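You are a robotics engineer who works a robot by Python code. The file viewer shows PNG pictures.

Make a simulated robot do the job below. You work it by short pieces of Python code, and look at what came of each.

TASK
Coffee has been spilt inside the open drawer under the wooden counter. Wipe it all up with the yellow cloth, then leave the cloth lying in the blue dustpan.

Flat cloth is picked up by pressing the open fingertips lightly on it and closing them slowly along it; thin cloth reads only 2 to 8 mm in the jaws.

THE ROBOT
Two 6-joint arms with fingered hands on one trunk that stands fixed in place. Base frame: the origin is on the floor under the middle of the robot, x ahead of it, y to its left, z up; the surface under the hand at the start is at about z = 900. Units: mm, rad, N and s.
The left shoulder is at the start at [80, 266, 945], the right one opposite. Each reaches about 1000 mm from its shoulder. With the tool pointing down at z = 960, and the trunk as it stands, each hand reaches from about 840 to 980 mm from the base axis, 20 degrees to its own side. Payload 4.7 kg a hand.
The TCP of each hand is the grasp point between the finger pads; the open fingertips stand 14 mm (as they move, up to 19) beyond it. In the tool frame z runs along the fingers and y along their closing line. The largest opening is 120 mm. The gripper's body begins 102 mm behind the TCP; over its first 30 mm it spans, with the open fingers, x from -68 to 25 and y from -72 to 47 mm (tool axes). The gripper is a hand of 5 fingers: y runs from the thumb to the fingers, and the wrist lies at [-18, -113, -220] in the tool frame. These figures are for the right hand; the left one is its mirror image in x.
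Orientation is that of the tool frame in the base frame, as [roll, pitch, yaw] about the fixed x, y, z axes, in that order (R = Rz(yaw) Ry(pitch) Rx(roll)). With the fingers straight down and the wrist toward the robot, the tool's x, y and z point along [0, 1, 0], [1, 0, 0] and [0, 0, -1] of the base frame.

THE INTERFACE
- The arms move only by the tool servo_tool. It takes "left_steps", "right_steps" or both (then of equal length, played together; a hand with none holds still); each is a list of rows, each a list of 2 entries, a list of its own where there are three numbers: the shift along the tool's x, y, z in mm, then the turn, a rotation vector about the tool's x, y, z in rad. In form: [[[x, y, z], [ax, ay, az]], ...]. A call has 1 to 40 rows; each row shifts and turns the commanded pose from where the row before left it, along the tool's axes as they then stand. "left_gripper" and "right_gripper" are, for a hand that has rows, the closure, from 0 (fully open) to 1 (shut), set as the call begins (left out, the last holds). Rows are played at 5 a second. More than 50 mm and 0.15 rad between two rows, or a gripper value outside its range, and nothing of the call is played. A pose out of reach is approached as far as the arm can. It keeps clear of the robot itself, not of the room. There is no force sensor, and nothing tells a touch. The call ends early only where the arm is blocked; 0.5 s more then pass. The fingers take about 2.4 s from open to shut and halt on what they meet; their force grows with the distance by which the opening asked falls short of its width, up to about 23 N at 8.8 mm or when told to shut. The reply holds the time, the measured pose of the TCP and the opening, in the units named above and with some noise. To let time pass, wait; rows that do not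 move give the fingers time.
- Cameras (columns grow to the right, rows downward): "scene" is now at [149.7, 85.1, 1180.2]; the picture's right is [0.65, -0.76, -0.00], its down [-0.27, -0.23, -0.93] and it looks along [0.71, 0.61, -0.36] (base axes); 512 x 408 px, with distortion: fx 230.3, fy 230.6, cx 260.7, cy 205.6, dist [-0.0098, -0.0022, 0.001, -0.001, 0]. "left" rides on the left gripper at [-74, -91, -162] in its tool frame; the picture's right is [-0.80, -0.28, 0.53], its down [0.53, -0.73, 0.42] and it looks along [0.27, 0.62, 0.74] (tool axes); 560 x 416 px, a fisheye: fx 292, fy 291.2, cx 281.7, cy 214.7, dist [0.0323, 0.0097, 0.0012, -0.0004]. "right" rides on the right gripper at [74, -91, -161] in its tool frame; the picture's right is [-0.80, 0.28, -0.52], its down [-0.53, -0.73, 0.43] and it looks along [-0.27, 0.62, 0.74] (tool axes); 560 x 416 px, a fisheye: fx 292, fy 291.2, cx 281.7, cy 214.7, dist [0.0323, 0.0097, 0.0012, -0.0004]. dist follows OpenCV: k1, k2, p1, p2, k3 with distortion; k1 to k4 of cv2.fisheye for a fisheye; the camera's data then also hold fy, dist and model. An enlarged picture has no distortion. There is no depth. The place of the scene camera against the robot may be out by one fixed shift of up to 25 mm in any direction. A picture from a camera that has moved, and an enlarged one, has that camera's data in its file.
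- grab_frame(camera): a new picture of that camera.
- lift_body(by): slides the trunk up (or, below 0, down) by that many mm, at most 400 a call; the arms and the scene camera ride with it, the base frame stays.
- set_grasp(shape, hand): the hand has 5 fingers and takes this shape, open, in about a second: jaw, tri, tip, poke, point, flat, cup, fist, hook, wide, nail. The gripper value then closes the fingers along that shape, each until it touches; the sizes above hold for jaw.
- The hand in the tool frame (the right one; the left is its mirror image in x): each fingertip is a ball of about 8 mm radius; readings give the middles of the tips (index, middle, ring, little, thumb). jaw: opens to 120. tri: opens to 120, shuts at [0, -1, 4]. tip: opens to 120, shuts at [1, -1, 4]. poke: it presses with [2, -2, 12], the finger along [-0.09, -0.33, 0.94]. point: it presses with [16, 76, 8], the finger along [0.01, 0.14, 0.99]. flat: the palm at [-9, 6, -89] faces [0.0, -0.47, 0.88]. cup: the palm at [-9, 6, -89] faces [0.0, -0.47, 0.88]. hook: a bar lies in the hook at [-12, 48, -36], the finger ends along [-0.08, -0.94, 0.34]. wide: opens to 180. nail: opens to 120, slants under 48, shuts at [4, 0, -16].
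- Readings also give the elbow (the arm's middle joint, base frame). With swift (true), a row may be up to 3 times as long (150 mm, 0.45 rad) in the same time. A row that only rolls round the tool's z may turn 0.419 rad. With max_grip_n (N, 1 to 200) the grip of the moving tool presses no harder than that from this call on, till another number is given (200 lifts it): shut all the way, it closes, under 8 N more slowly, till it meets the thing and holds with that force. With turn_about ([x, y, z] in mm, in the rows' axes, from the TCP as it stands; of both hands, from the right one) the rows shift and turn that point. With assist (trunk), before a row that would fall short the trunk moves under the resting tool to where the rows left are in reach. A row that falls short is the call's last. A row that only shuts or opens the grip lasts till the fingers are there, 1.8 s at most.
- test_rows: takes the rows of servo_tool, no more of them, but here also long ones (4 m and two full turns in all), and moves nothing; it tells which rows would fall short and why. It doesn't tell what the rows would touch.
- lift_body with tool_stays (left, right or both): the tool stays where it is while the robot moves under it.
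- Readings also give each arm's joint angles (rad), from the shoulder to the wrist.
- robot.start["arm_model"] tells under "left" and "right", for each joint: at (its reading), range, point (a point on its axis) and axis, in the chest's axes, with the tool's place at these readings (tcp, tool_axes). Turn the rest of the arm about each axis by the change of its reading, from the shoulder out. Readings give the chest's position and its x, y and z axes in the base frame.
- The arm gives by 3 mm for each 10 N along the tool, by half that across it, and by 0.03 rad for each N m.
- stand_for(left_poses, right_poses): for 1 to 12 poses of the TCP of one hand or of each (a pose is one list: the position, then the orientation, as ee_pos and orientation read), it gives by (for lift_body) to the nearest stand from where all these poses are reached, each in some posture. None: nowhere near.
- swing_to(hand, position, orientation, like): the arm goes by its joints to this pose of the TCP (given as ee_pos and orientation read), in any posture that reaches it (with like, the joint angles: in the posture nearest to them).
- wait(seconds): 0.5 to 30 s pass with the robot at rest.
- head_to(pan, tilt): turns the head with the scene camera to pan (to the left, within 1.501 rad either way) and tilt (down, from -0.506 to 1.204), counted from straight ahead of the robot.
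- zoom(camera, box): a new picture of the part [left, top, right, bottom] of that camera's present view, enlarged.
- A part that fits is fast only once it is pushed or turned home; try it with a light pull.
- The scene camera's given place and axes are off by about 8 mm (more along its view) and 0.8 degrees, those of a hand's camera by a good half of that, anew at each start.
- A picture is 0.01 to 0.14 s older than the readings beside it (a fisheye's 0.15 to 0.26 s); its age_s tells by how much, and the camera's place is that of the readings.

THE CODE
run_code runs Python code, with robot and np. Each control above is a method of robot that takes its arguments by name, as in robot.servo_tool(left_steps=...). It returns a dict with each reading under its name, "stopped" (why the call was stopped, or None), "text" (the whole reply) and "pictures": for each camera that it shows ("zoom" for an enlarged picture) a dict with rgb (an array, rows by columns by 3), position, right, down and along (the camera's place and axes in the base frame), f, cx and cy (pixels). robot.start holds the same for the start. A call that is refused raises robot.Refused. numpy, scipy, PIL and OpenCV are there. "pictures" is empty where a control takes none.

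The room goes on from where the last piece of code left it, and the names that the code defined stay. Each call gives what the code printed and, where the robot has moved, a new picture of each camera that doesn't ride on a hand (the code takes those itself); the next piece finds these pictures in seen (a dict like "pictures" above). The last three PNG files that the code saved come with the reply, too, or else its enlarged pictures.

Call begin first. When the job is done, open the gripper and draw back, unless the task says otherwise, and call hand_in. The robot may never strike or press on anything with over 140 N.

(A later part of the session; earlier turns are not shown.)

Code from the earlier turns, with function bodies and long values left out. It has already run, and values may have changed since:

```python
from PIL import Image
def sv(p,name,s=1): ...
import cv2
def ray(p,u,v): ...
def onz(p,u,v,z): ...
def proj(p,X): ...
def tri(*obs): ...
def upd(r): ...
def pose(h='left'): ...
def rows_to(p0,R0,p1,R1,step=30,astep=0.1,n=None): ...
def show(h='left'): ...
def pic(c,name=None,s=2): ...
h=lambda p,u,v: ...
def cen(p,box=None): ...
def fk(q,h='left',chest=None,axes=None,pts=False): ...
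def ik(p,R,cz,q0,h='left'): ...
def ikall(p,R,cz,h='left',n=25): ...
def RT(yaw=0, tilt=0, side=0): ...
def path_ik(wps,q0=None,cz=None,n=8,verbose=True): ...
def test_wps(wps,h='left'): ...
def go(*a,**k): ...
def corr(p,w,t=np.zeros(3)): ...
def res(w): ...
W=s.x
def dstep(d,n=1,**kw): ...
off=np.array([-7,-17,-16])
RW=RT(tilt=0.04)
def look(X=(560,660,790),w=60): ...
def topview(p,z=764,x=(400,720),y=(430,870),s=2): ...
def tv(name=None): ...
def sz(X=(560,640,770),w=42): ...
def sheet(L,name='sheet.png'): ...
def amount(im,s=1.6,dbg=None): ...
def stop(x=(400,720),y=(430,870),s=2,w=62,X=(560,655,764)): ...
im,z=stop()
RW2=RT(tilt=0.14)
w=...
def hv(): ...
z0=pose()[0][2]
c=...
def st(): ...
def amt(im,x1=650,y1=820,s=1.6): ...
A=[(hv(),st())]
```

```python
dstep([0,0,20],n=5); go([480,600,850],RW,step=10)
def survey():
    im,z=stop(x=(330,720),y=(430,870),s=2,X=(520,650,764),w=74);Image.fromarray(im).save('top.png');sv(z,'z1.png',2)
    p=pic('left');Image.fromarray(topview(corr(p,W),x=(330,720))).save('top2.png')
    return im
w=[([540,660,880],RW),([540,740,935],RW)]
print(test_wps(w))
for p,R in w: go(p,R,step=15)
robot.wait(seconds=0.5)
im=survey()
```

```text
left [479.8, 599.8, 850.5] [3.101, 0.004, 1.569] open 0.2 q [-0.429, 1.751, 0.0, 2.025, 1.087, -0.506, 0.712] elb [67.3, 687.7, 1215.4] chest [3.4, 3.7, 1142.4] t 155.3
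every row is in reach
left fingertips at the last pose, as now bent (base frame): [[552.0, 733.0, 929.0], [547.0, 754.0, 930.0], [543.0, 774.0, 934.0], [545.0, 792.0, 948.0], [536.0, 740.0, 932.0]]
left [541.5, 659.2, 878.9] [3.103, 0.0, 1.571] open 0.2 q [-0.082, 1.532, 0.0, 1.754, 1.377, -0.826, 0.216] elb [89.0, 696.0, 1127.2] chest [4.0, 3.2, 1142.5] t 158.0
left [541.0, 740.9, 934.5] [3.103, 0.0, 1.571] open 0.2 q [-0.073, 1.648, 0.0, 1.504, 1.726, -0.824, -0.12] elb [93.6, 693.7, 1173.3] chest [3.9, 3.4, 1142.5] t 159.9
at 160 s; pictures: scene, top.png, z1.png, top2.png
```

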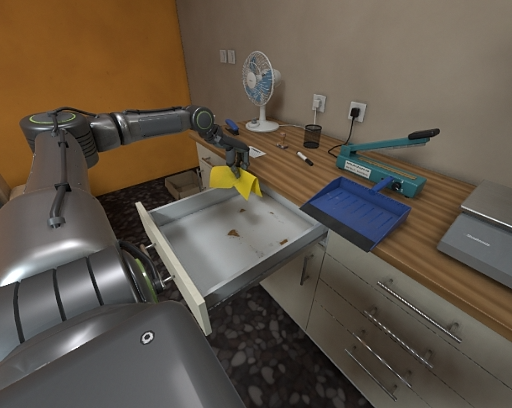

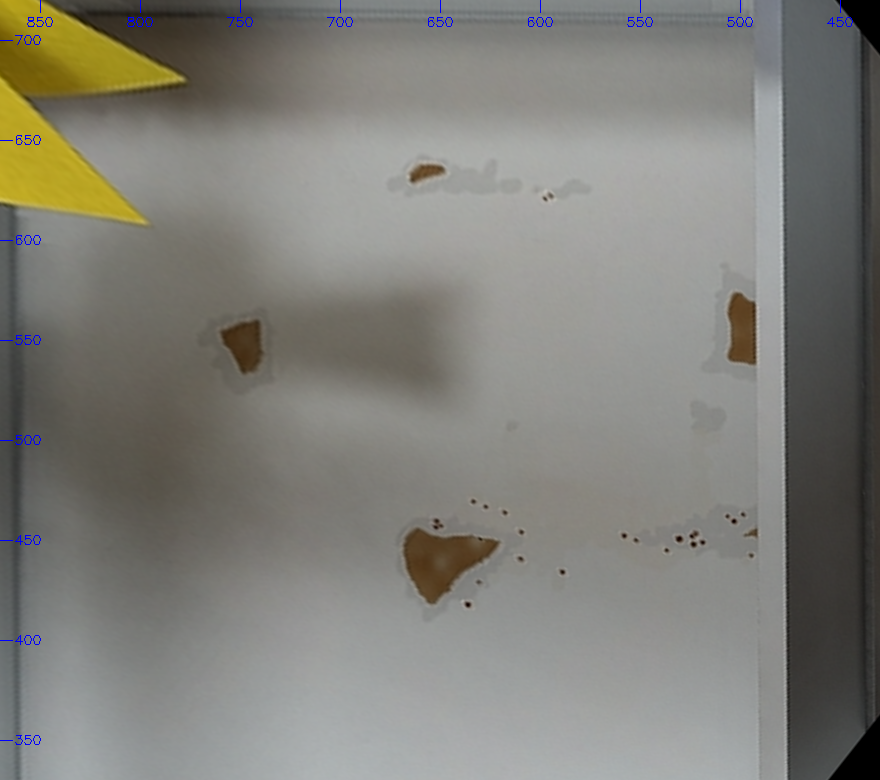

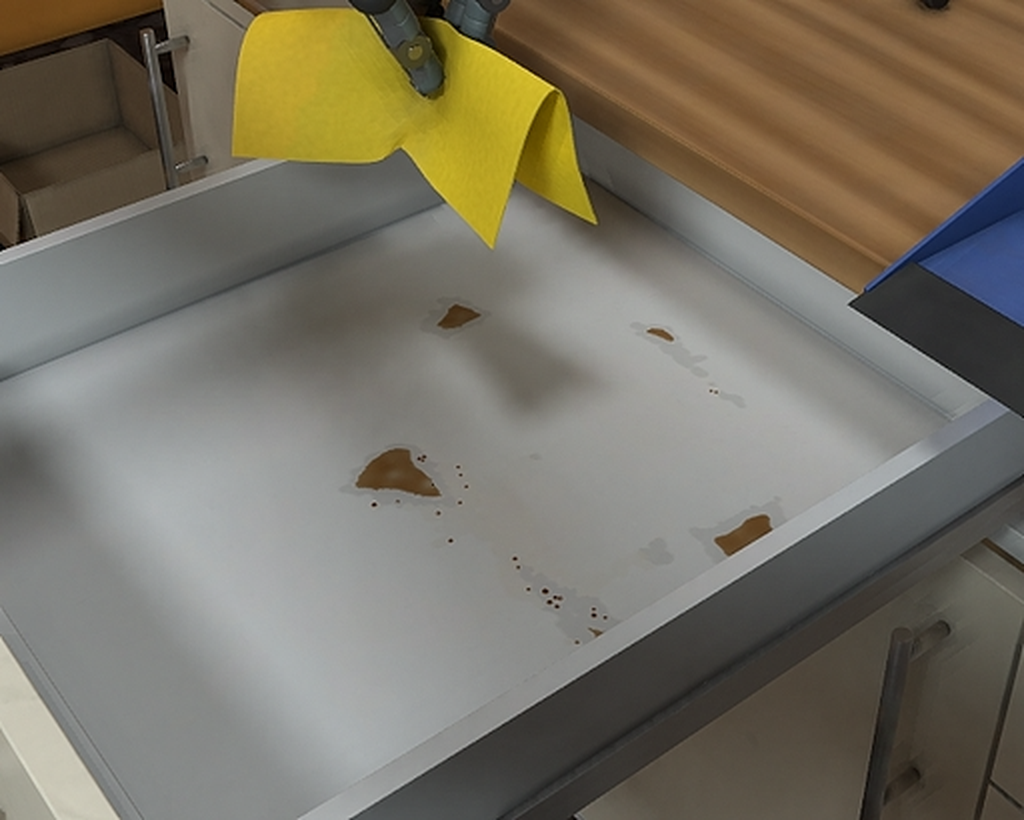

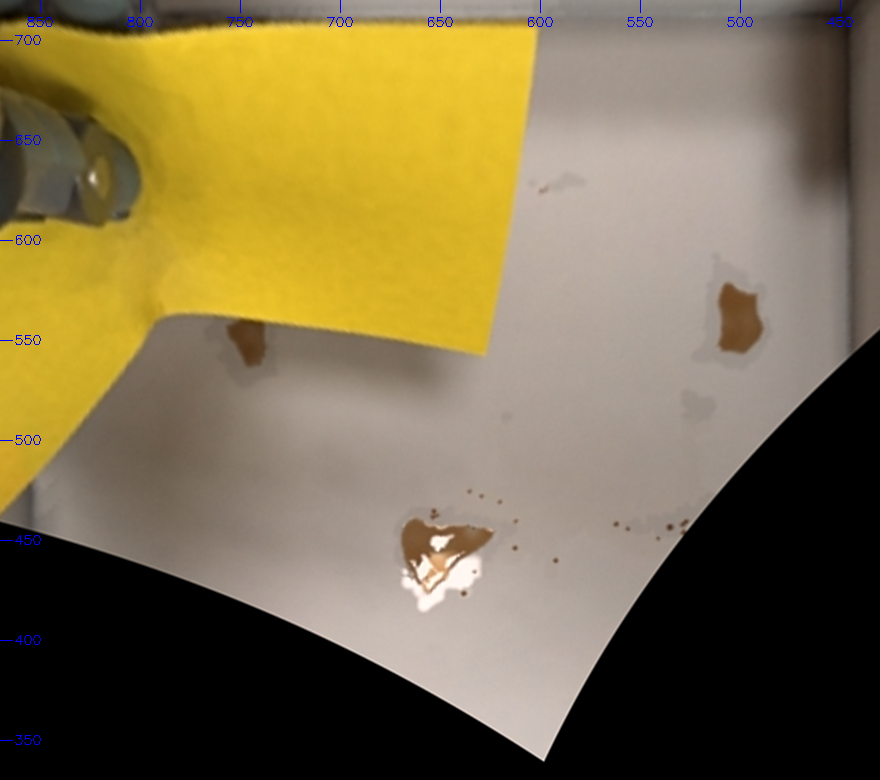

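```python
RW0=RT(tilt=0.0)
for R in (RW,RW0,RT(tilt=-0.08)):
    w=[([540,690,880],RW),([520,660,850],R),([443,657,835],R),([443,657,776],R)]
    print(test_wps(w)); path_ik(w,n=1)
```

```text
left hand would fall short: row 6 (row 6: the arm can't take that pose from this posture; short by 24.0 mm and 0.0 rad; another posture of the arm reaches the last pose; with assist the robot looks for a place from which the rows are in reach)
left fingertips at the last pose, as now bent (base frame): [[453.0, 649.0, 772.0], [448.0, 670.0, 772.0], [444.0, 690.0, 776.0], [446.0, 708.0, 790.0], [437.0, 656.0, 774.0]]
[540. 690. 880.] [-0.07  1.52  0.    1.65  1.46 -0.82  0.08] 0.0 [  91.  696. 1118.]
[520. 660. 850.] [-0.17  1.51  0.    1.77  1.34 -0.75  0.23] 0.0 [  74.  696. 1115.]
[443. 657. 835.] [-0.73  1.92  0.    1.88  1.13 -0.14  0.72] 13.1 [  95.  676. 1269.]
[443. 657. 776.] [-0.48  1.54  0.    1.87  1.19 -0.47  0.36] 0.0 [  26.  695. 1133.]
left hand would fall short: row 6 (row 6: the arm can't take that pose from this posture; short by 18.0 mm and 0.0 rad; another posture of the arm reaches the last pose; with assist the robot looks for a place from which the rows are in reach)
left fingertips at the last pose, as now bent (base frame): [[453.0, 649.0, 771.0], [448.0, 670.0, 772.0], [445.0, 690.0, 776.0], [447.0, 708.0, 790.0], [437.0, 656.0, 774.0]]
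[540. 690. 880.] [-0.07  1.52  0.    1.65  1.46 -0.82  0.08] 0.0 [  91.  696. 1118.]
[520. 660. 850.] [-0.12  1.49  0.    1.76  1.35 -0.84  0.2 ] 0.0 [  81.  695. 1106.]
[443. 657. 835.] [-0.7   1.92  0.    1.87  1.35 -0.2   0.5 ] 9.9 [  95.  676. 1269.]
[443. 657. 776.] [-0.44  1.53  0.    1.86  1.23 -0.54  0.31] 0.0 [  30.  695. 1127.]
left hand would fall short: row 6 (row 6: the arm can't take that pose from this posture; short by 5.0 mm and 0.0 rad; another posture of the arm reaches the last pose; with assist the robot looks for a place from which the rows are in reach)
left fingertips at the last pose, as now bent (base frame): [[452.0, 649.0, 770.0], [447.0, 670.0, 772.0], [445.0, 690.0, 776.0], [448.0, 708.0, 790.0], [436.0, 656.0, 775.0]]
[540. 690. 880.] [-0.07  1.52  0.    1.65  1.46 -0.82  0.08] 0.0 [  91.  696. 1118.]
[520. 660. 850.] [-0.03  1.44  0.    1.72  1.35 -1.    0.17] 0.0 [  97.  692. 1086.]
[443. 657. 835.] [-0.65  1.92  0.    1.86  1.55 -0.31  0.32] 2.1 [  96.  675. 1271.]
[443. 657. 776.] [-0.36  1.5   0.    1.83  1.29 -0.7   0.25] 0.0 [  38.  694. 1111.]
at 160 s; pictures: scene
```

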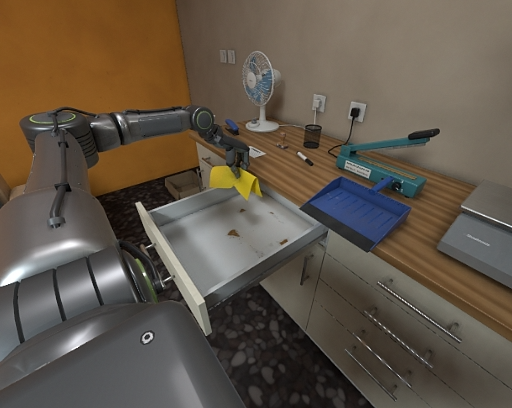

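```python
w=[([540,690,880],RW),([520,660,850],RW),([443,657,835],RW),([443,657,776],RW),([443,657,835],RW),([548,750,835],RW),([548,750,776],RW),([548,750,835],RW),([558,540,835],RT(tilt=.15)),([558,540,776],RT(tilt=.15)),([455,540,835],RW),([455,540,776],RW),([560,660,835],RT(tilt=.5)),([632,660,825],RT(tilt=.6)),([632,660,776],RT(tilt=.6))]
path_ik(w,n=1,cz=1222)
```

```text
[540. 690. 880.] [-0.05  1.32  0.    1.61  1.3  -0.85  0.03] 0.0 [  92.  683. 1115.]
[520. 660. 850.] [-0.12  1.29  0.    1.71  1.19 -0.81  0.14] 0.0 [  72.  679. 1100.]
[443. 657. 835.] [-0.43  1.45  0.    1.85  1.17 -0.53  0.3 ] 0.0 [  18.  691. 1175.]
[443. 657. 776.] [-0.35  1.24  0.    1.76  1.11 -0.62  0.14] 0.0 [   8.  671. 1089.]
[443. 657. 835.] [-0.43  1.45  0.    1.85  1.17 -0.53  0.3 ] 0.0 [  18.  691. 1175.]
[548. 750. 835.] [ 0.04  1.22  0.    1.33  1.4  -0.86 -0.28] 0.0 [ 114.  669. 1076.]
[548. 750. 776.] [ 0.06  1.11  0.    1.24  1.35 -0.83 -0.38] 0.0 [ 123.  650. 1035.]
[548. 750. 835.] [ 0.04  1.22  0.    1.33  1.4  -0.86 -0.28] 0.0 [ 114.  669. 1076.]
[558. 540. 835.] [-0.02  1.01  0.    1.94  0.77 -0.99  0.37] 0.0 [ 96. 631. 995.]
[558. 540. 776.] [-0.04  0.89  0.    1.85  0.72 -0.93  0.26] 0.0 [ 89. 600. 951.]
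[455. 540. 835.] [-0.27  1.23  0.    2.13  0.8  -0.91  0.57] 0.0 [  27.  671. 1081.]
[455. 540. 776.] [-0.26  1.04  0.    2.04  0.74 -0.93  0.41] 0.0 [  15.  637. 1010.]
[560. 660. 835.] [-0.22  1.14  0.    1.67  1.04 -0.26  0.09] 0.0 [  35.  656. 1043.]
[632. 660. 825.] [-0.03  0.99  0.    1.48  1.29 -0.26 -0.32] 0.0 [ 93. 625. 985.]
[632. 660. 776.] [-0.01  0.9   0.    1.37  1.55 -0.25 -0.68] 0.0 [101. 602. 955.]
at 160 s; pictures: none, as the robot has not moved
```

```python
r=upd(robot.lift_body(by=80,tool_stays='left'));show();print([l for l in r['text'].split('\n') if 'short' in l or 'reach' in l])
upd(robot.head_to(pan=0.9,tilt=0.66))
def mv(wps,step=18):
    t=test_wps(wps)
    if 'every row is in reach' not in t: print(t); raise RuntimeError('unreach')
    for p,R in wps:
        r=go(p,R,step=step)
        if r.get('stopped'): raise RuntimeError('stopped')
def press(zc=774,step=8):
    z=pose()[0][2]
    n=max(1,int(np.ceil((z-786)/step)))
    dstep([0,0,786-z],n=n); z=pose()[0][2]
    r=dstep([0,0,zc-z],n=3); show()
def rub(d=6,n=2):
    R0=pose()[1];rows=[]
    seq=[(d,0),(0,d),(-d,0),(-d,0),(0,-d),(0,-d),(d,0),(d,0),(0,d),(-d,0)]
    for k in range(n):
        for a,b in seq: rows.append([R0.inv().apply([a,b,0]).tolist(),[0,0,0]])
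    upd(robot.servo_tool(left_steps=rows));show()
def up(z=840):
    dstep([0,0,20],n=4);p=pose()[0];go([p[0],p[1],z],step=12)
mv([([540,690,880],RW),([500,662,850],RW),([446,658,838],RW)])
press()
upd(robot.wait(seconds=6))
look((450,650,780));
```

```text
left [541.4, 740.8, 935.7] [3.103, -0.002, 1.571] open 0.2 q [-0.047, 1.47, 0.0, 1.492, 1.546, -0.834, -0.124] elb [93.1, 693.7, 1177.5] chest [4.4, 4.1, 1219.6] t 162.6
[]
left [540.7, 689.9, 880.2] [3.099, 0.003, 1.571] open 0.2 q [-0.059, 1.34, 0.0, 1.62, 1.312, -0.833, 0.04] elb [87.7, 681.3, 1121.3] chest [4.4, 4.0, 1219.6] t 165.2
left [497.1, 664.8, 849.1] [3.105, -0.002, 1.572] open 0.2 q [-0.222, 1.365, 0.0, 1.761, 1.215, -0.721, 0.183] elb [49.8, 685.2, 1129.0] chest [4.2, 3.9, 1219.6] t 166.8
left [448.1, 654.5, 838.9] [3.096, 0.003, 1.57] open 0.2 q [-0.438, 1.475, 0.0, 1.859, 1.159, -0.515, 0.33] elb [18.3, 692.4, 1183.8] chest [4.0, 3.9, 1219.6] t 168.0
left [449.4, 654.7, 776.3] [3.096, 0.001, 1.568] open 0.3 q [-0.344, 1.244, 0.0, 1.773, 1.1, -0.621, 0.155] elb [7.0, 671.3, 1092.4] chest [1.5, 2.3, 1221.5] t 171.0
at 177 s; pictures: scene, l.png, z1.png
```

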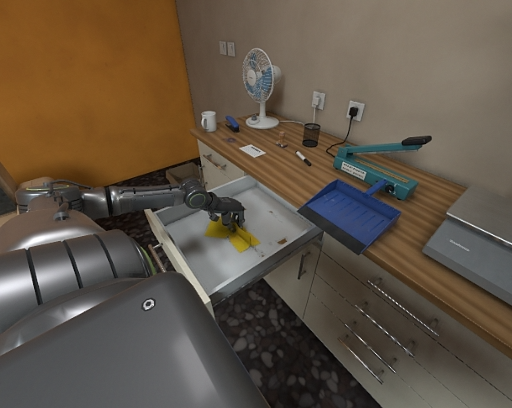

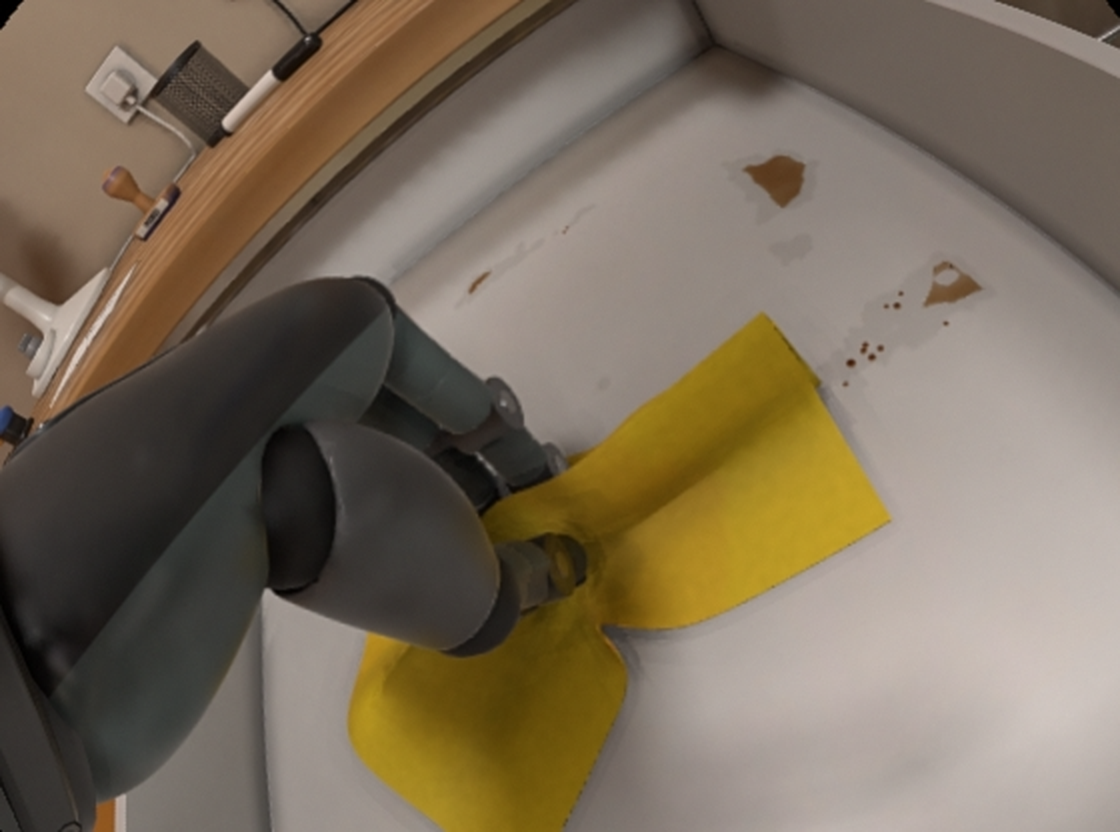

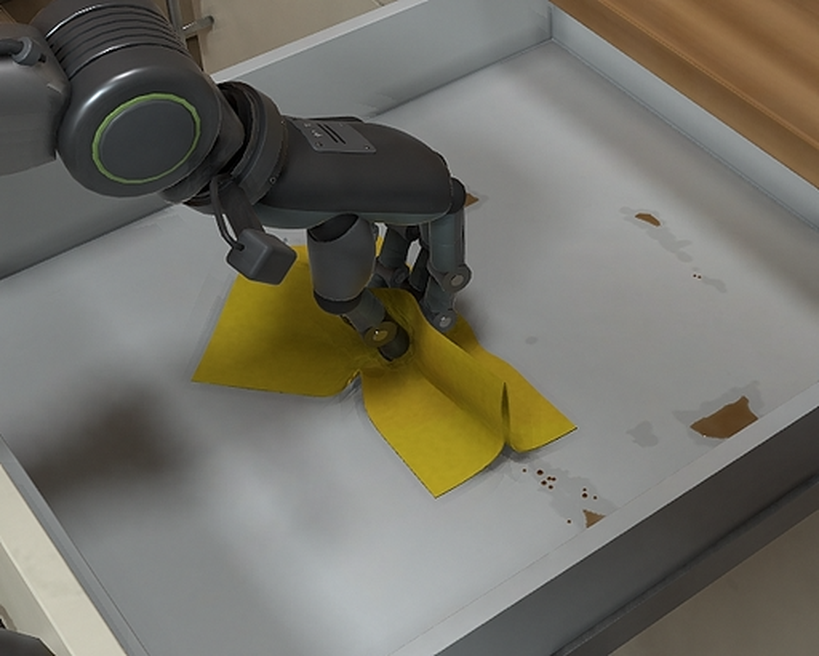

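```python
rub(8,2)
up()
mv([([550,752,838],RW)])
press()
upd(robot.wait(seconds=5))
rub(8,2)
up()
mv([([540,760,930],RW)])
robot.wait(seconds=0.5)
im=survey()
```

```text
left [448.4, 652.7, 776.9] [3.095, 0.003, 1.57] open 0.2 q [-0.346, 1.244, 0.0, 1.773, 1.101, -0.618, 0.155] elb [9.6, 670.7, 1087.7] chest [1.6, 2.2, 1221.4] t 181.5
left [447.8, 655.4, 841.5] [3.098, 0.001, 1.57] open 0.2 q [-0.447, 1.489, 0.0, 1.862, 1.159, -0.506, 0.34] elb [23.2, 693.8, 1191.5] chest [4.4, 3.9, 1220.4] t 184.1
left [549.2, 753.1, 837.0] [3.1, 0.004, 1.57] open 0.2 q [0.033, 1.236, 0.0, 1.337, 1.415, -0.853, -0.283] elb [112.7, 669.1, 1083.0] chest [3.9, 3.7, 1220.4] t 186.5
left [546.4, 750.1, 777.3] [3.106, -0.003, 1.569] open 0.2 q [0.052, 1.124, 0.0, 1.251, 1.36, -0.829, -0.374] elb [117.3, 653.4, 1039.6] chest [4.8, 2.8, 1220.9] t 189.6
left [550.0, 752.4, 776.6] [3.104, -0.002, 1.569] open 0.2 q [0.058, 1.122, 0.0, 1.246, 1.361, -0.829, -0.377] elb [120.0, 650.6, 1038.3] chest [4.8, 2.8, 1220.8] t 199.2
left [547.5, 750.9, 841.3] [3.107, -0.002, 1.571] open 0.2 q [0.028, 1.246, 0.0, 1.351, 1.41, -0.859, -0.267] elb [111.7, 670.4, 1086.1] chest [4.5, 3.2, 1220.7] t 201.8
left [540.2, 759.6, 927.6] [3.099, 0.003, 1.572] open 0.2 q [-0.028, 1.443, 0.0, 1.417, 1.585, -0.845, -0.215] elb [97.7, 689.4, 1165.3] chest [4.6, 3.3, 1220.7] t 203.4
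at 204 s; pictures: scene, top.png, z1.png, top2.png
```

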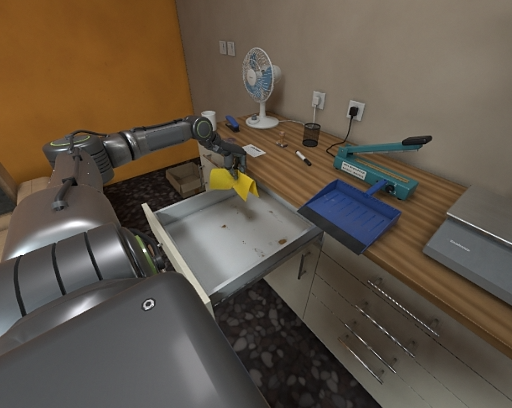

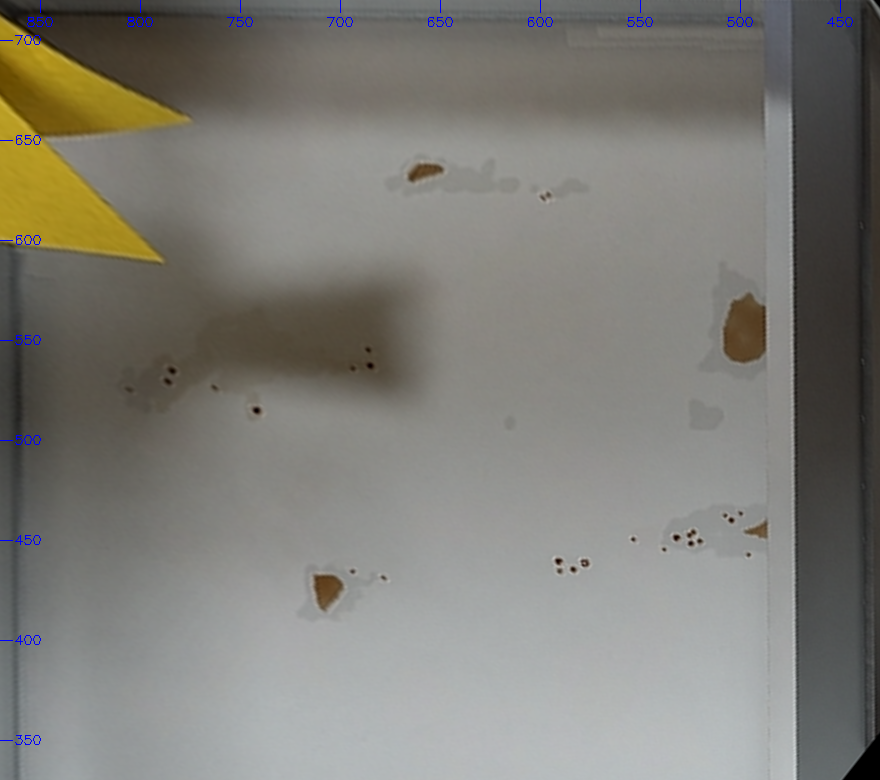

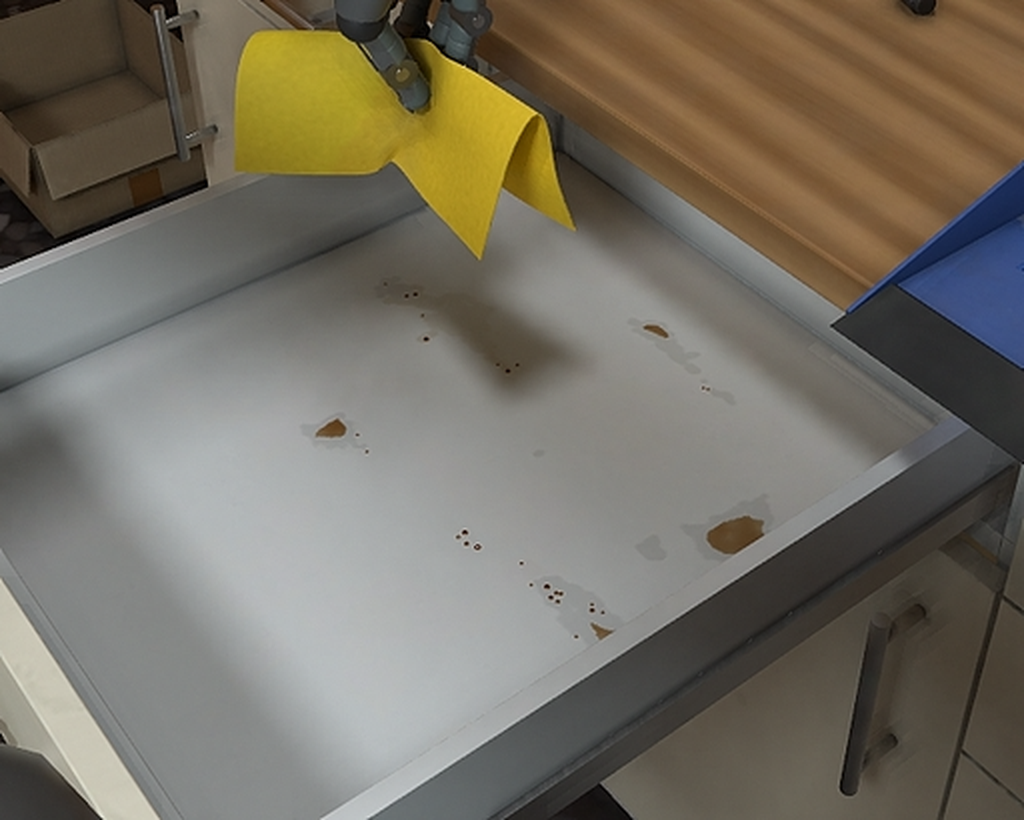

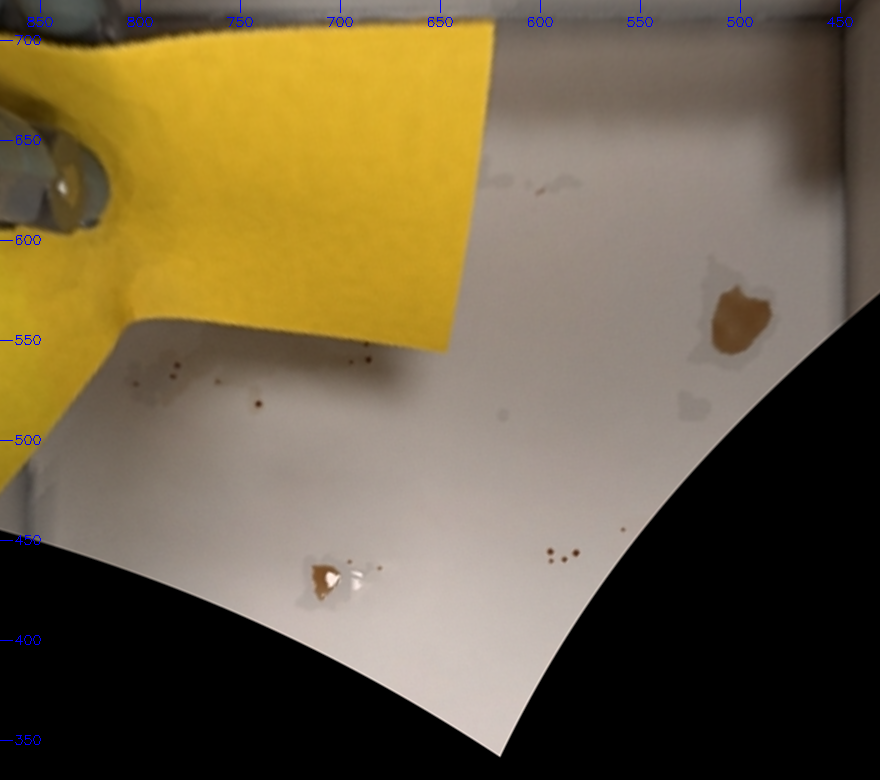

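```python
for yaw in (-1.57,-1.2):
  for tilt in (0.05,0.25):
    print('yaw',yaw,'tilt',tilt)
    Ry=RT(yaw=yaw,tilt=tilt)
    w=[([500,620,870],RW),([480,600,860],RT(yaw=yaw/2,tilt=tilt)),([480,560,850],Ry),([457,500,835],Ry),([457,500,776],Ry),([555,505,825],Ry),([555,505,776],Ry)]
    print(test_wps(w).split('\n')[0]);path_ik(w,n=1)
```

```text
yaw -1.57 tilt 0.05
every row is in reach
[500. 620. 870.] [-0.2   1.37  0.    1.88  1.1  -0.79  0.35] 0.0 [  57.  687. 1133.]
[480. 600. 860.] [-0.1   1.31  0.    1.64  1.84 -1.02 -0.92] 0.0 [  79.  681. 1107.]
[480. 560. 850.] [ 0.22  1.07  0.    1.44  1.76 -1.72 -1.51] 0.0 [ 175.  639. 1032.]
[457. 500. 835.] [ 0.14  1.03  0.    1.65  1.74 -1.63 -1.37] 0.0 [ 150.  633. 1009.]
[457. 500. 776.] [ 0.12  0.93  0.    1.57  1.63 -1.64 -1.47] 0.0 [148. 609. 972.]
[555. 505. 825.] [ 0.41  0.87  0.    1.32  1.55 -1.79 -1.48] 0.0 [253. 582. 988.]
[555. 505. 776.] [ 0.39  0.81  0.    1.24  1.47 -1.76 -1.58] 0.0 [252. 566. 968.]
yaw -1.57 tilt 0.25
every row is in reach
[500. 620. 870.] [-0.2   1.37  0.    1.88  1.1  -0.79  0.35] 0.0 [  57.  687. 1133.]
[480. 600. 860.] [-0.18  1.31  0.    1.57  2.15 -0.9  -1.2 ] 0.0 [  58.  682. 1109.]
[480. 560. 850.] [ 0.24  1.06  0.    1.27  1.92 -1.77 -1.63] 0.0 [ 183.  635. 1027.]
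[457. 500. 835.] [ 0.14  1.03  0.    1.5   1.92 -1.64 -1.51] 0.0 [ 149.  631. 1006.]
[457. 500. 776.] [ 0.13  0.93  0.    1.4   1.82 -1.66 -1.61] 0.0 [152. 608. 972.]
[555. 505. 825.] [ 0.43  0.87  0.    1.15  1.72 -1.8  -1.6 ] 0.0 [257. 582. 992.]
[555. 505. 776.] [ 0.42  0.82  0.    1.04  1.64 -1.79 -1.71] 0.0 [262. 566. 975.]
yaw -1.2 tilt 0.05
every row is in reach
[500. 620. 870.] [-0.2   1.37  0.    1.88  1.1  -0.79  0.35] 0.0 [  57.  687. 1133.]
[480. 600. 860.] [-0.17  1.34  0.    1.72  1.75 -0.86 -0.68] 0.0 [  63.  685. 1123.]
[480. 560. 850.] [ 0.07  1.16  0.    1.57  1.81 -1.38 -1.22] 0.0 [ 125.  660. 1055.]
[457. 500. 835.] [-0.    1.12  0.    1.77  1.73 -1.3  -1.08] 0.0 [ 103.  653. 1035.]
[457. 500. 776.] [-0.01  1.    0.    1.69  1.63 -1.32 -1.16] 0.0 [101. 627. 989.]
[555. 505. 825.] [ 0.28  0.93  0.    1.48  1.57 -1.5  -1.14] 0.0 [204. 605. 989.]
[555. 505. 776.] [ 0.27  0.87  0.    1.4   1.51 -1.48 -1.23] 0.0 [202. 587. 965.]
yaw -1.2 tilt 0.25
every row is in reach
[500. 620. 870.] [-0.2   1.37  0.    1.88  1.1  -0.79  0.35] 0.0 [  57.  687. 1133.]
[480. 600. 860.] [-0.28  1.36  0.    1.68  2.09 -0.66 -1.01] 0.0 [  39.  686. 1130.]
[480. 560. 850.] [ 0.04  1.16  0.    1.45  2.04 -1.35 -1.4 ] 0.0 [ 115.  659. 1051.]
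[457. 500. 835.] [-0.05  1.13  0.    1.67  1.97 -1.22 -1.29] 0.0 [  87.  655. 1037.]
[457. 500. 776.] [-0.04  1.01  0.    1.57  1.88 -1.27 -1.37] 0.0 [ 89. 629. 991.]
[555. 505. 825.] [ 0.24  0.95  0.    1.38  1.79 -1.43 -1.3 ] 0.0 [189. 611. 991.]
[555. 505. 776.] [ 0.24  0.88  0.    1.29  1.74 -1.43 -1.39] 0.0 [192. 593. 967.]
at 204 s; pictures: scene
```

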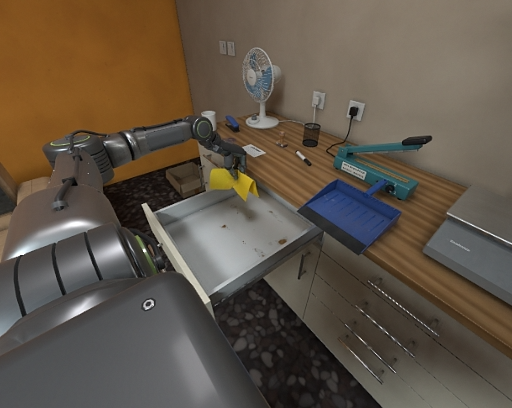

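```python
Ry=RT(yaw=-np.pi/2,tilt=0.14)
mv([([500,650,880],RW),([480,610,865],RT(yaw=-0.8,tilt=0.1)),([480,570,855],Ry),([495,520,845],Ry)])
upd(robot.wait(seconds=0.5))
look((520,520,830),70);
```

```text
left [500.7, 650.1, 881.6] [3.099, 0.001, 1.572] open 0.2 q [-0.241, 1.454, 0.0, 1.82, 1.229, -0.7, 0.278] elb [55.1, 691.8, 1171.6] chest [4.4, 3.1, 1220.7] t 206.1
left [478.9, 609.4, 864.8] [3.04, 0.006, 0.768] open 0.2 q [-0.129, 1.342, 0.0, 1.604, 1.97, -0.986, -1.037] elb [72.2, 684.3, 1122.7] chest [4.3, 3.1, 1220.7] t 208.7
left [479.3, 571.5, 854.3] [3.008, -0.003, 0.0] open 0.2 q [0.227, 1.094, 0.0, 1.36, 1.852, -1.735, -1.578] elb [173.7, 638.7, 1040.5] chest [4.9, 2.9, 1220.7] t 211.0
left [494.9, 519.4, 844.1] [3.01, 0.0, 0.002] open 0.2 q [0.248, 1.011, 0.0, 1.459, 1.785, -1.709, -1.464] elb [184.6, 623.7, 1009.9] chest [4.9, 2.8, 1220.7] t 212.5
at 213 s; pictures: scene, l.png, z1.png
```

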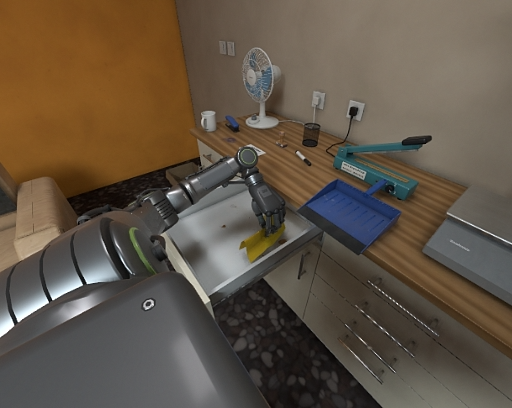

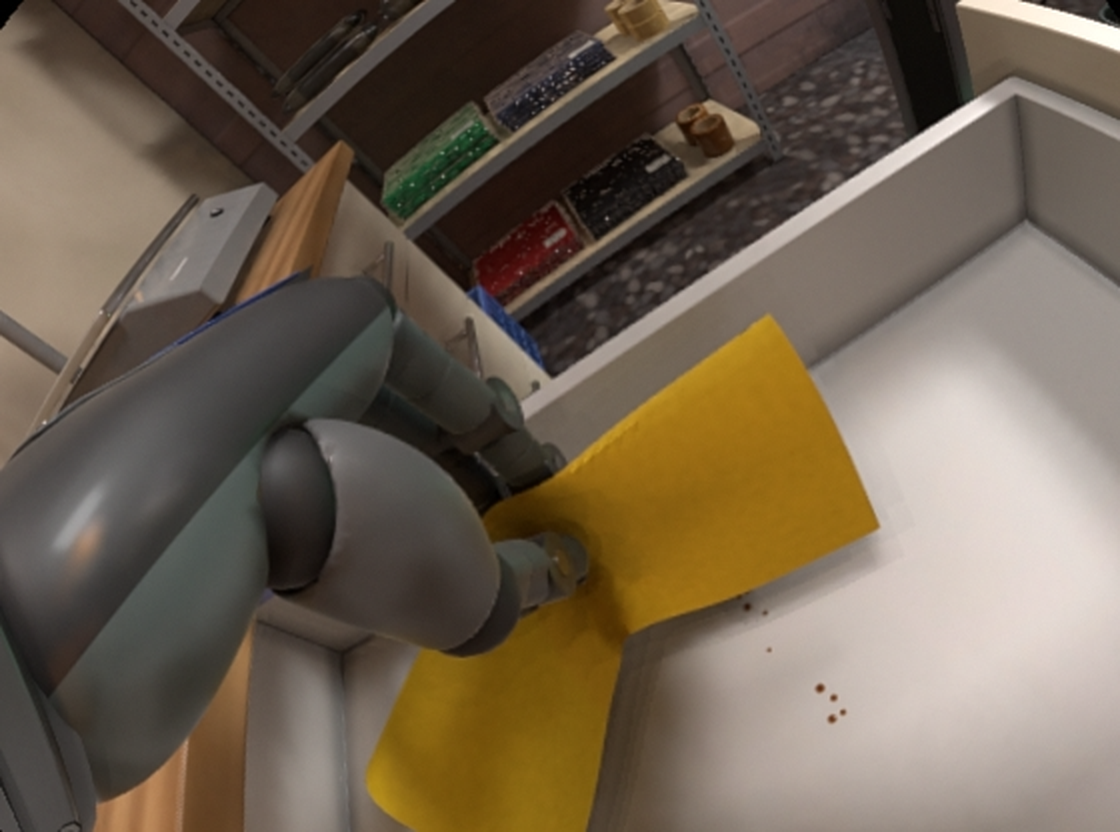

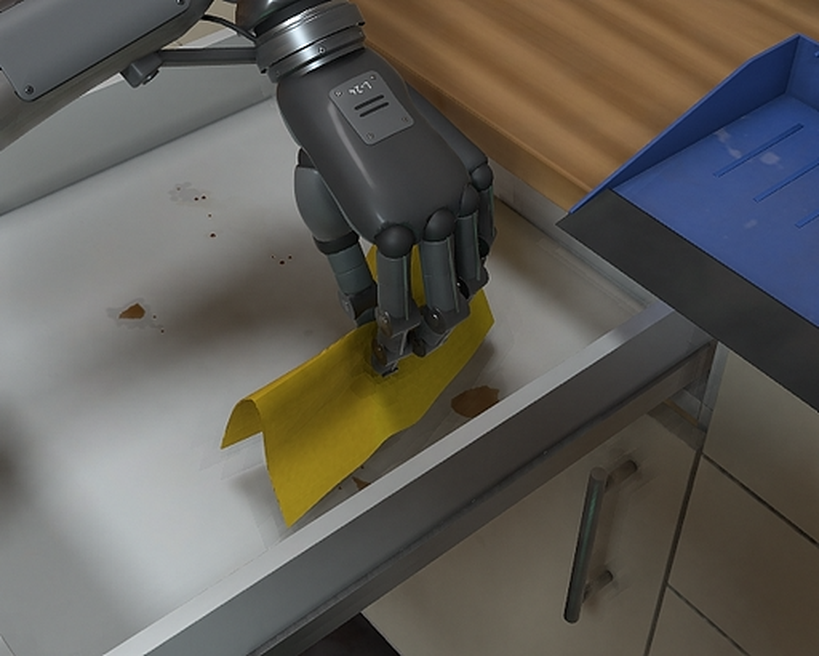

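```python
p,z=look((520,520,830),70); z=dict(z); z['position']=z['position']+off
k=z['rgb'].shape[1]/819
for n,(u,v),zz in [('right corner',(290,527),790),('left corner',(495,322),790),('mid edge',(385,440),803),('edge',(425,415),800),('edge',(460,368),795),('C',(476,402),764),('wall top in',(480,412),838),('lip',(556,222),901)]:
    print(n,onz(z,u*k,v*k,zz))
pc=corr(p,W)
for u,v in [(815,365),(920,290),(1025,222)]: print('wall foot',onz(pc,u/2,v/2,764))
for u,v in [(560,398),(800,230),(1015,95)]: print('wall top',onz(pc,u/2,v/2,838))
```

```text
right corner [390.53 473.79 790.  ]
left corner [595.5  523.86 790.  ]
mid edge [465.96 481.41 803.  ]
edge [499.16 483.69 800.  ]
edge [545.57 503.34 795.  ]
C [554.82 495.92 764.  ]
wall top in [501.28 440.55 838.  ]
lip [596.72 483.27 901.  ]
wall foot [377.45 445.54 764.  ]
wall foot [309.91 443.19 764.  ]
wall foot [237.16 446.   764.  ]
wall top [480.75 446.67 838.  ]
wall top [359.28 442.87 838.  ]
wall top [235.9  445.27 838.  ]
at 213 s; pictures: l.png, z1.png
```

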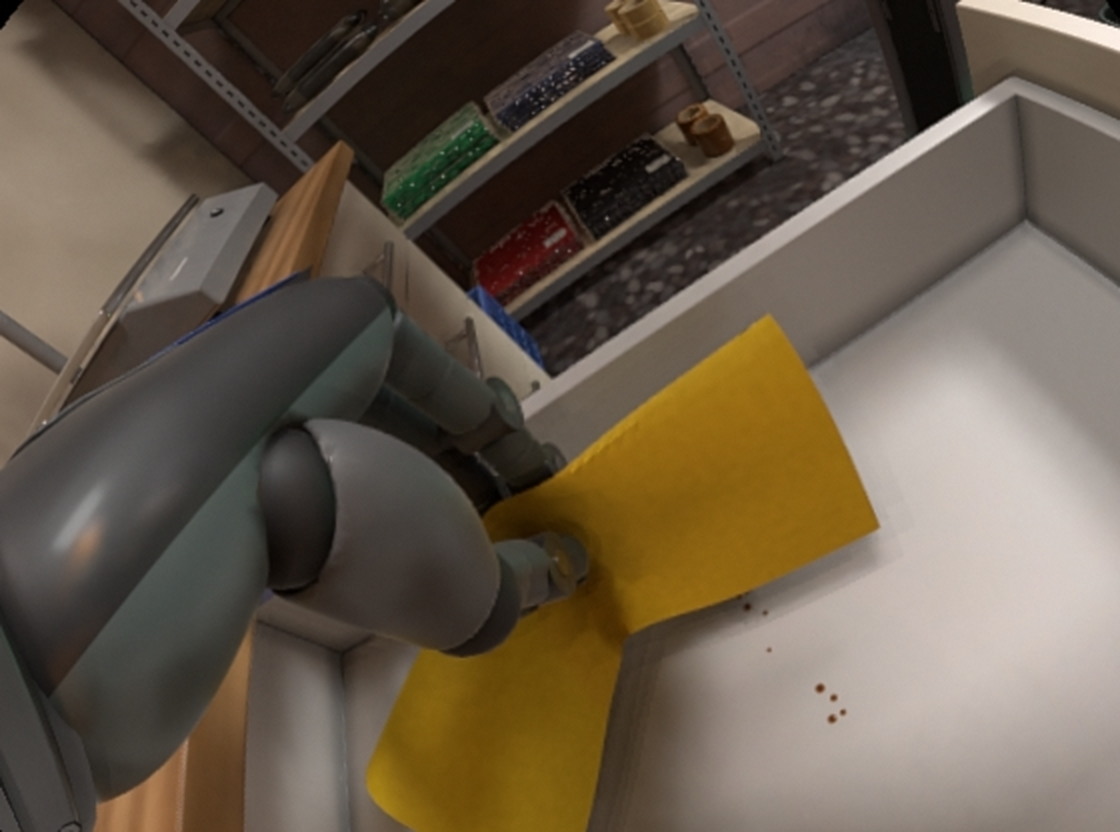

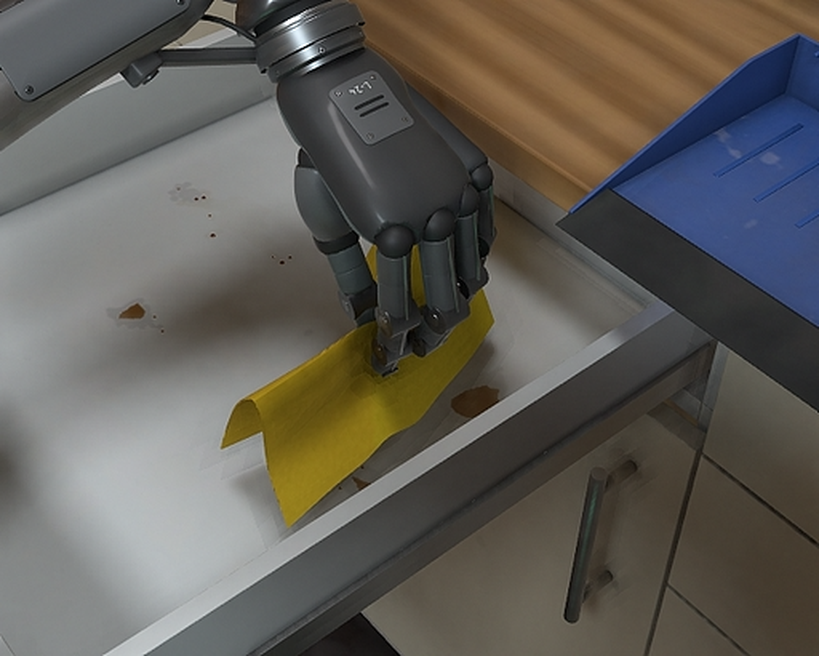

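```python
def onx(p,u,v,x):
    o,d=ray(p,u,v);return o+d*(x-o[0])/d[0]
p0,R0=pose()
for n,(u,v),tx in [('idx MCP',(395,238),-13),('mid MCP',(440,222),10),('ring MCP',(466,200),31),('little MCP',(482,177),51),('idx PIP',(400,320),-10),('mid PIP',(445,315),12),('ring PIP',(473,280),33),('little PIP',(486,240),52),('idx DIP',(388,362),-8)]:
    X=onx(z,u*k,v*k,p0[0]-4+tx)+[4,4,0];print(n,X,R0.inv().apply(X-p0))
```

```text
idx MCP [482.   495.07 945.58] [-12.95  37.33 -97.51]
mid MCP [505.   485.37 951.09] [  10.04   47.71 -101.66]
ring MCP [526.   488.14 953.97] [  31.05   45.38 -104.86]
little MCP [546.   497.12 954.71] [  51.07   36.62 -106.76]
idx PIP [485.   492.45 885.86] [-10.01  32.03 -37.97]
mid PIP [507.   479.44 886.4 ] [ 11.96  45.04 -36.76]
ring PIP [528.   480.33 900.38] [ 32.98  46.04 -50.71]
little PIP [547.   491.17 912.67] [ 52.01  36.95 -64.29]
idx DIP [487.   504.23 842.13] [-8.03 14.58  3.83]
at 213 s; pictures: none, as the robot has not moved
```

```python
Ry2=RT(yaw=np.radians(-100),tilt=0.2)
print(test_wps([([510,505,838],Ry2),([524,499,830],Ry2),([524,499,776],Ry2),([524,640,776],Ry2)]))
mv([([510,505,838],Ry2),([524,499,830],Ry2)],step=10)
look((520,500,800),55);
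```

```text
left hand would fall short: row 9 (row 9: joint 5 at its end (1 is at the shoulder); short by 6.0 mm and 0.0 rad; no clear posture reaches the last pose from here; it does with the tool turned by [0.157, -0.209, 0.035] rad about the base axes; with assist the robot looks for a place from which the rows are in reach)
left fingertips at the last pose, as now bent (base frame): [[516.0, 630.0, 774.0], [537.0, 631.0, 774.0], [558.0, 631.0, 777.0], [575.0, 629.0, 791.0], [524.0, 645.0, 774.0]]
left [511.4, 503.9, 838.3] [2.937, 0.005, -0.179] open 0.2 q [0.368, 0.915, 0.0, 1.306, 1.744, -1.904, -1.613] elb [233.2, 591.1, 995.2] chest [5.8, 2.4, 1220.5] t 214.7
left [523.9, 498.9, 831.8] [2.938, -0.005, -0.17] open 0.2 q [0.389, 0.888, 0.0, 1.278, 1.71, -1.897, -1.625] elb [241.7, 587.7, 990.3] chest [5.7, 2.4, 1220.5] t 215.7
at 216 s; pictures: scene, l.png, z1.png
```

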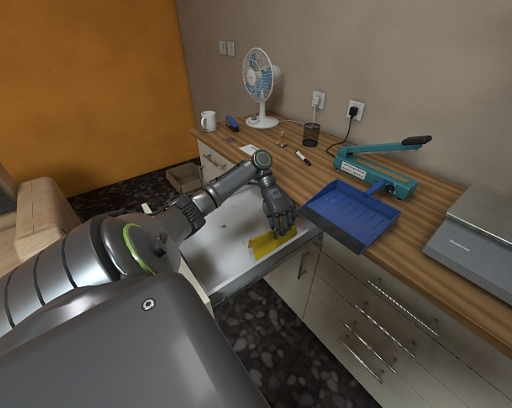

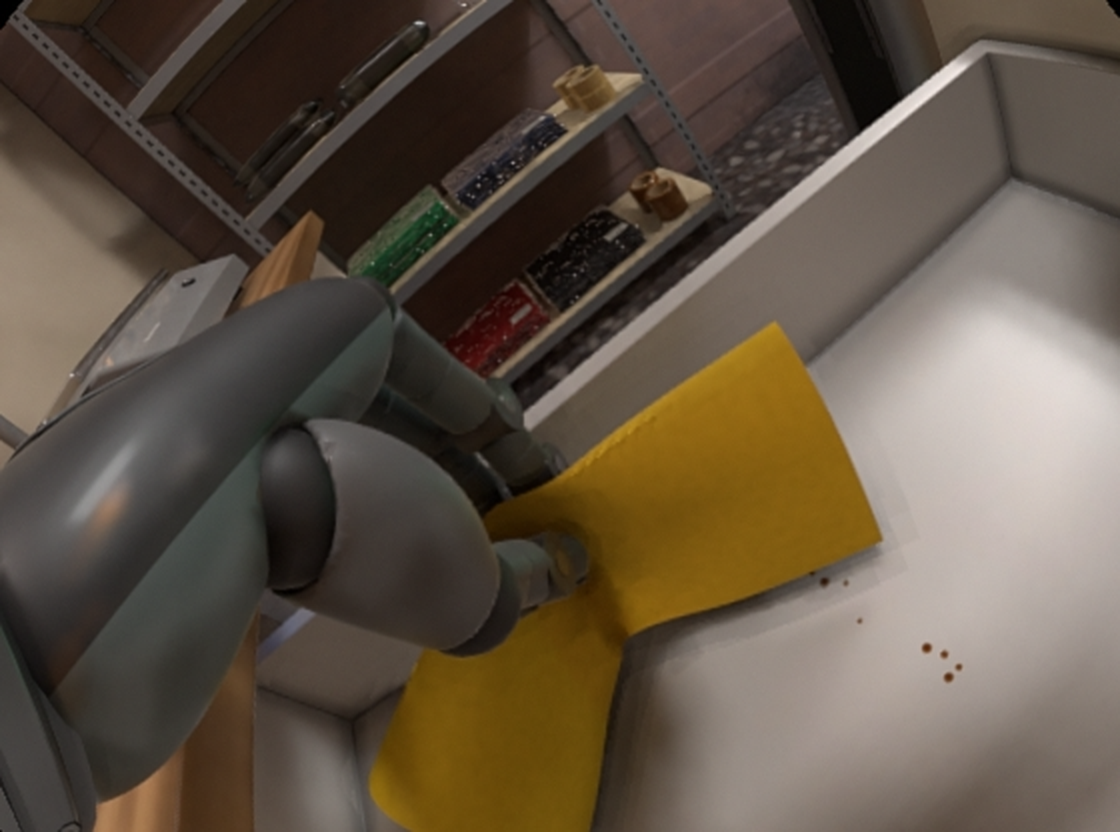

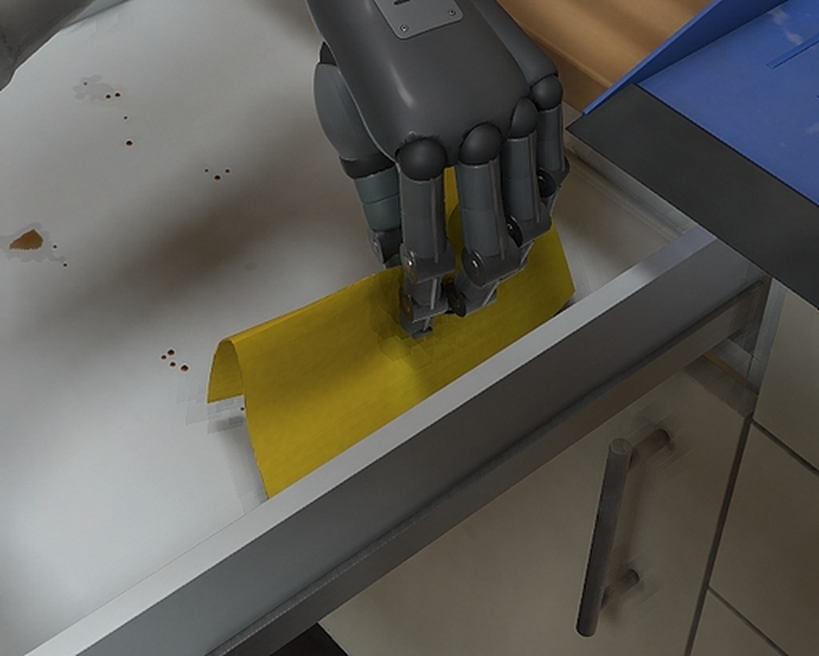

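```python
z0=pose()[0][2];c=z0
for tgt in [815,800,788,780,776,774]:
    r=dstep([0,0,tgt-c],n=max(1,int((c-tgt)/5)));c=tgt
    print(c,r['left_ee_pos'],r['left_orientation'],r['left_elbow'])
    if r['left_ee_pos'][2]-c>3.0: break
upd(robot.wait(seconds=6))
look((520,500,790),55);
```

```text
815 [522.9, 498.5, 814.9] [2.938, -0.005, -0.17] [241.1, 579.5, 985.7]
800 [524.9, 500.2, 798.2] [2.938, -0.005, -0.17] [246.5, 576.1, 975.6]
788 [524.9, 501.1, 787.7] [2.938, -0.005, -0.17] [244.6, 573.1, 971.9]
780 [526.1, 500.7, 778.4] [2.938, -0.005, -0.17] [246.1, 568.1, 969.6]
776 [526.0, 500.5, 775.4] [2.938, -0.005, -0.17] [248.1, 567.6, 968.9]
774 [526.1, 500.2, 775.1] [2.938, -0.005, -0.17] [246.3, 567.1, 968.6]
at 227 s; pictures: scene, l.png, z1.png
```

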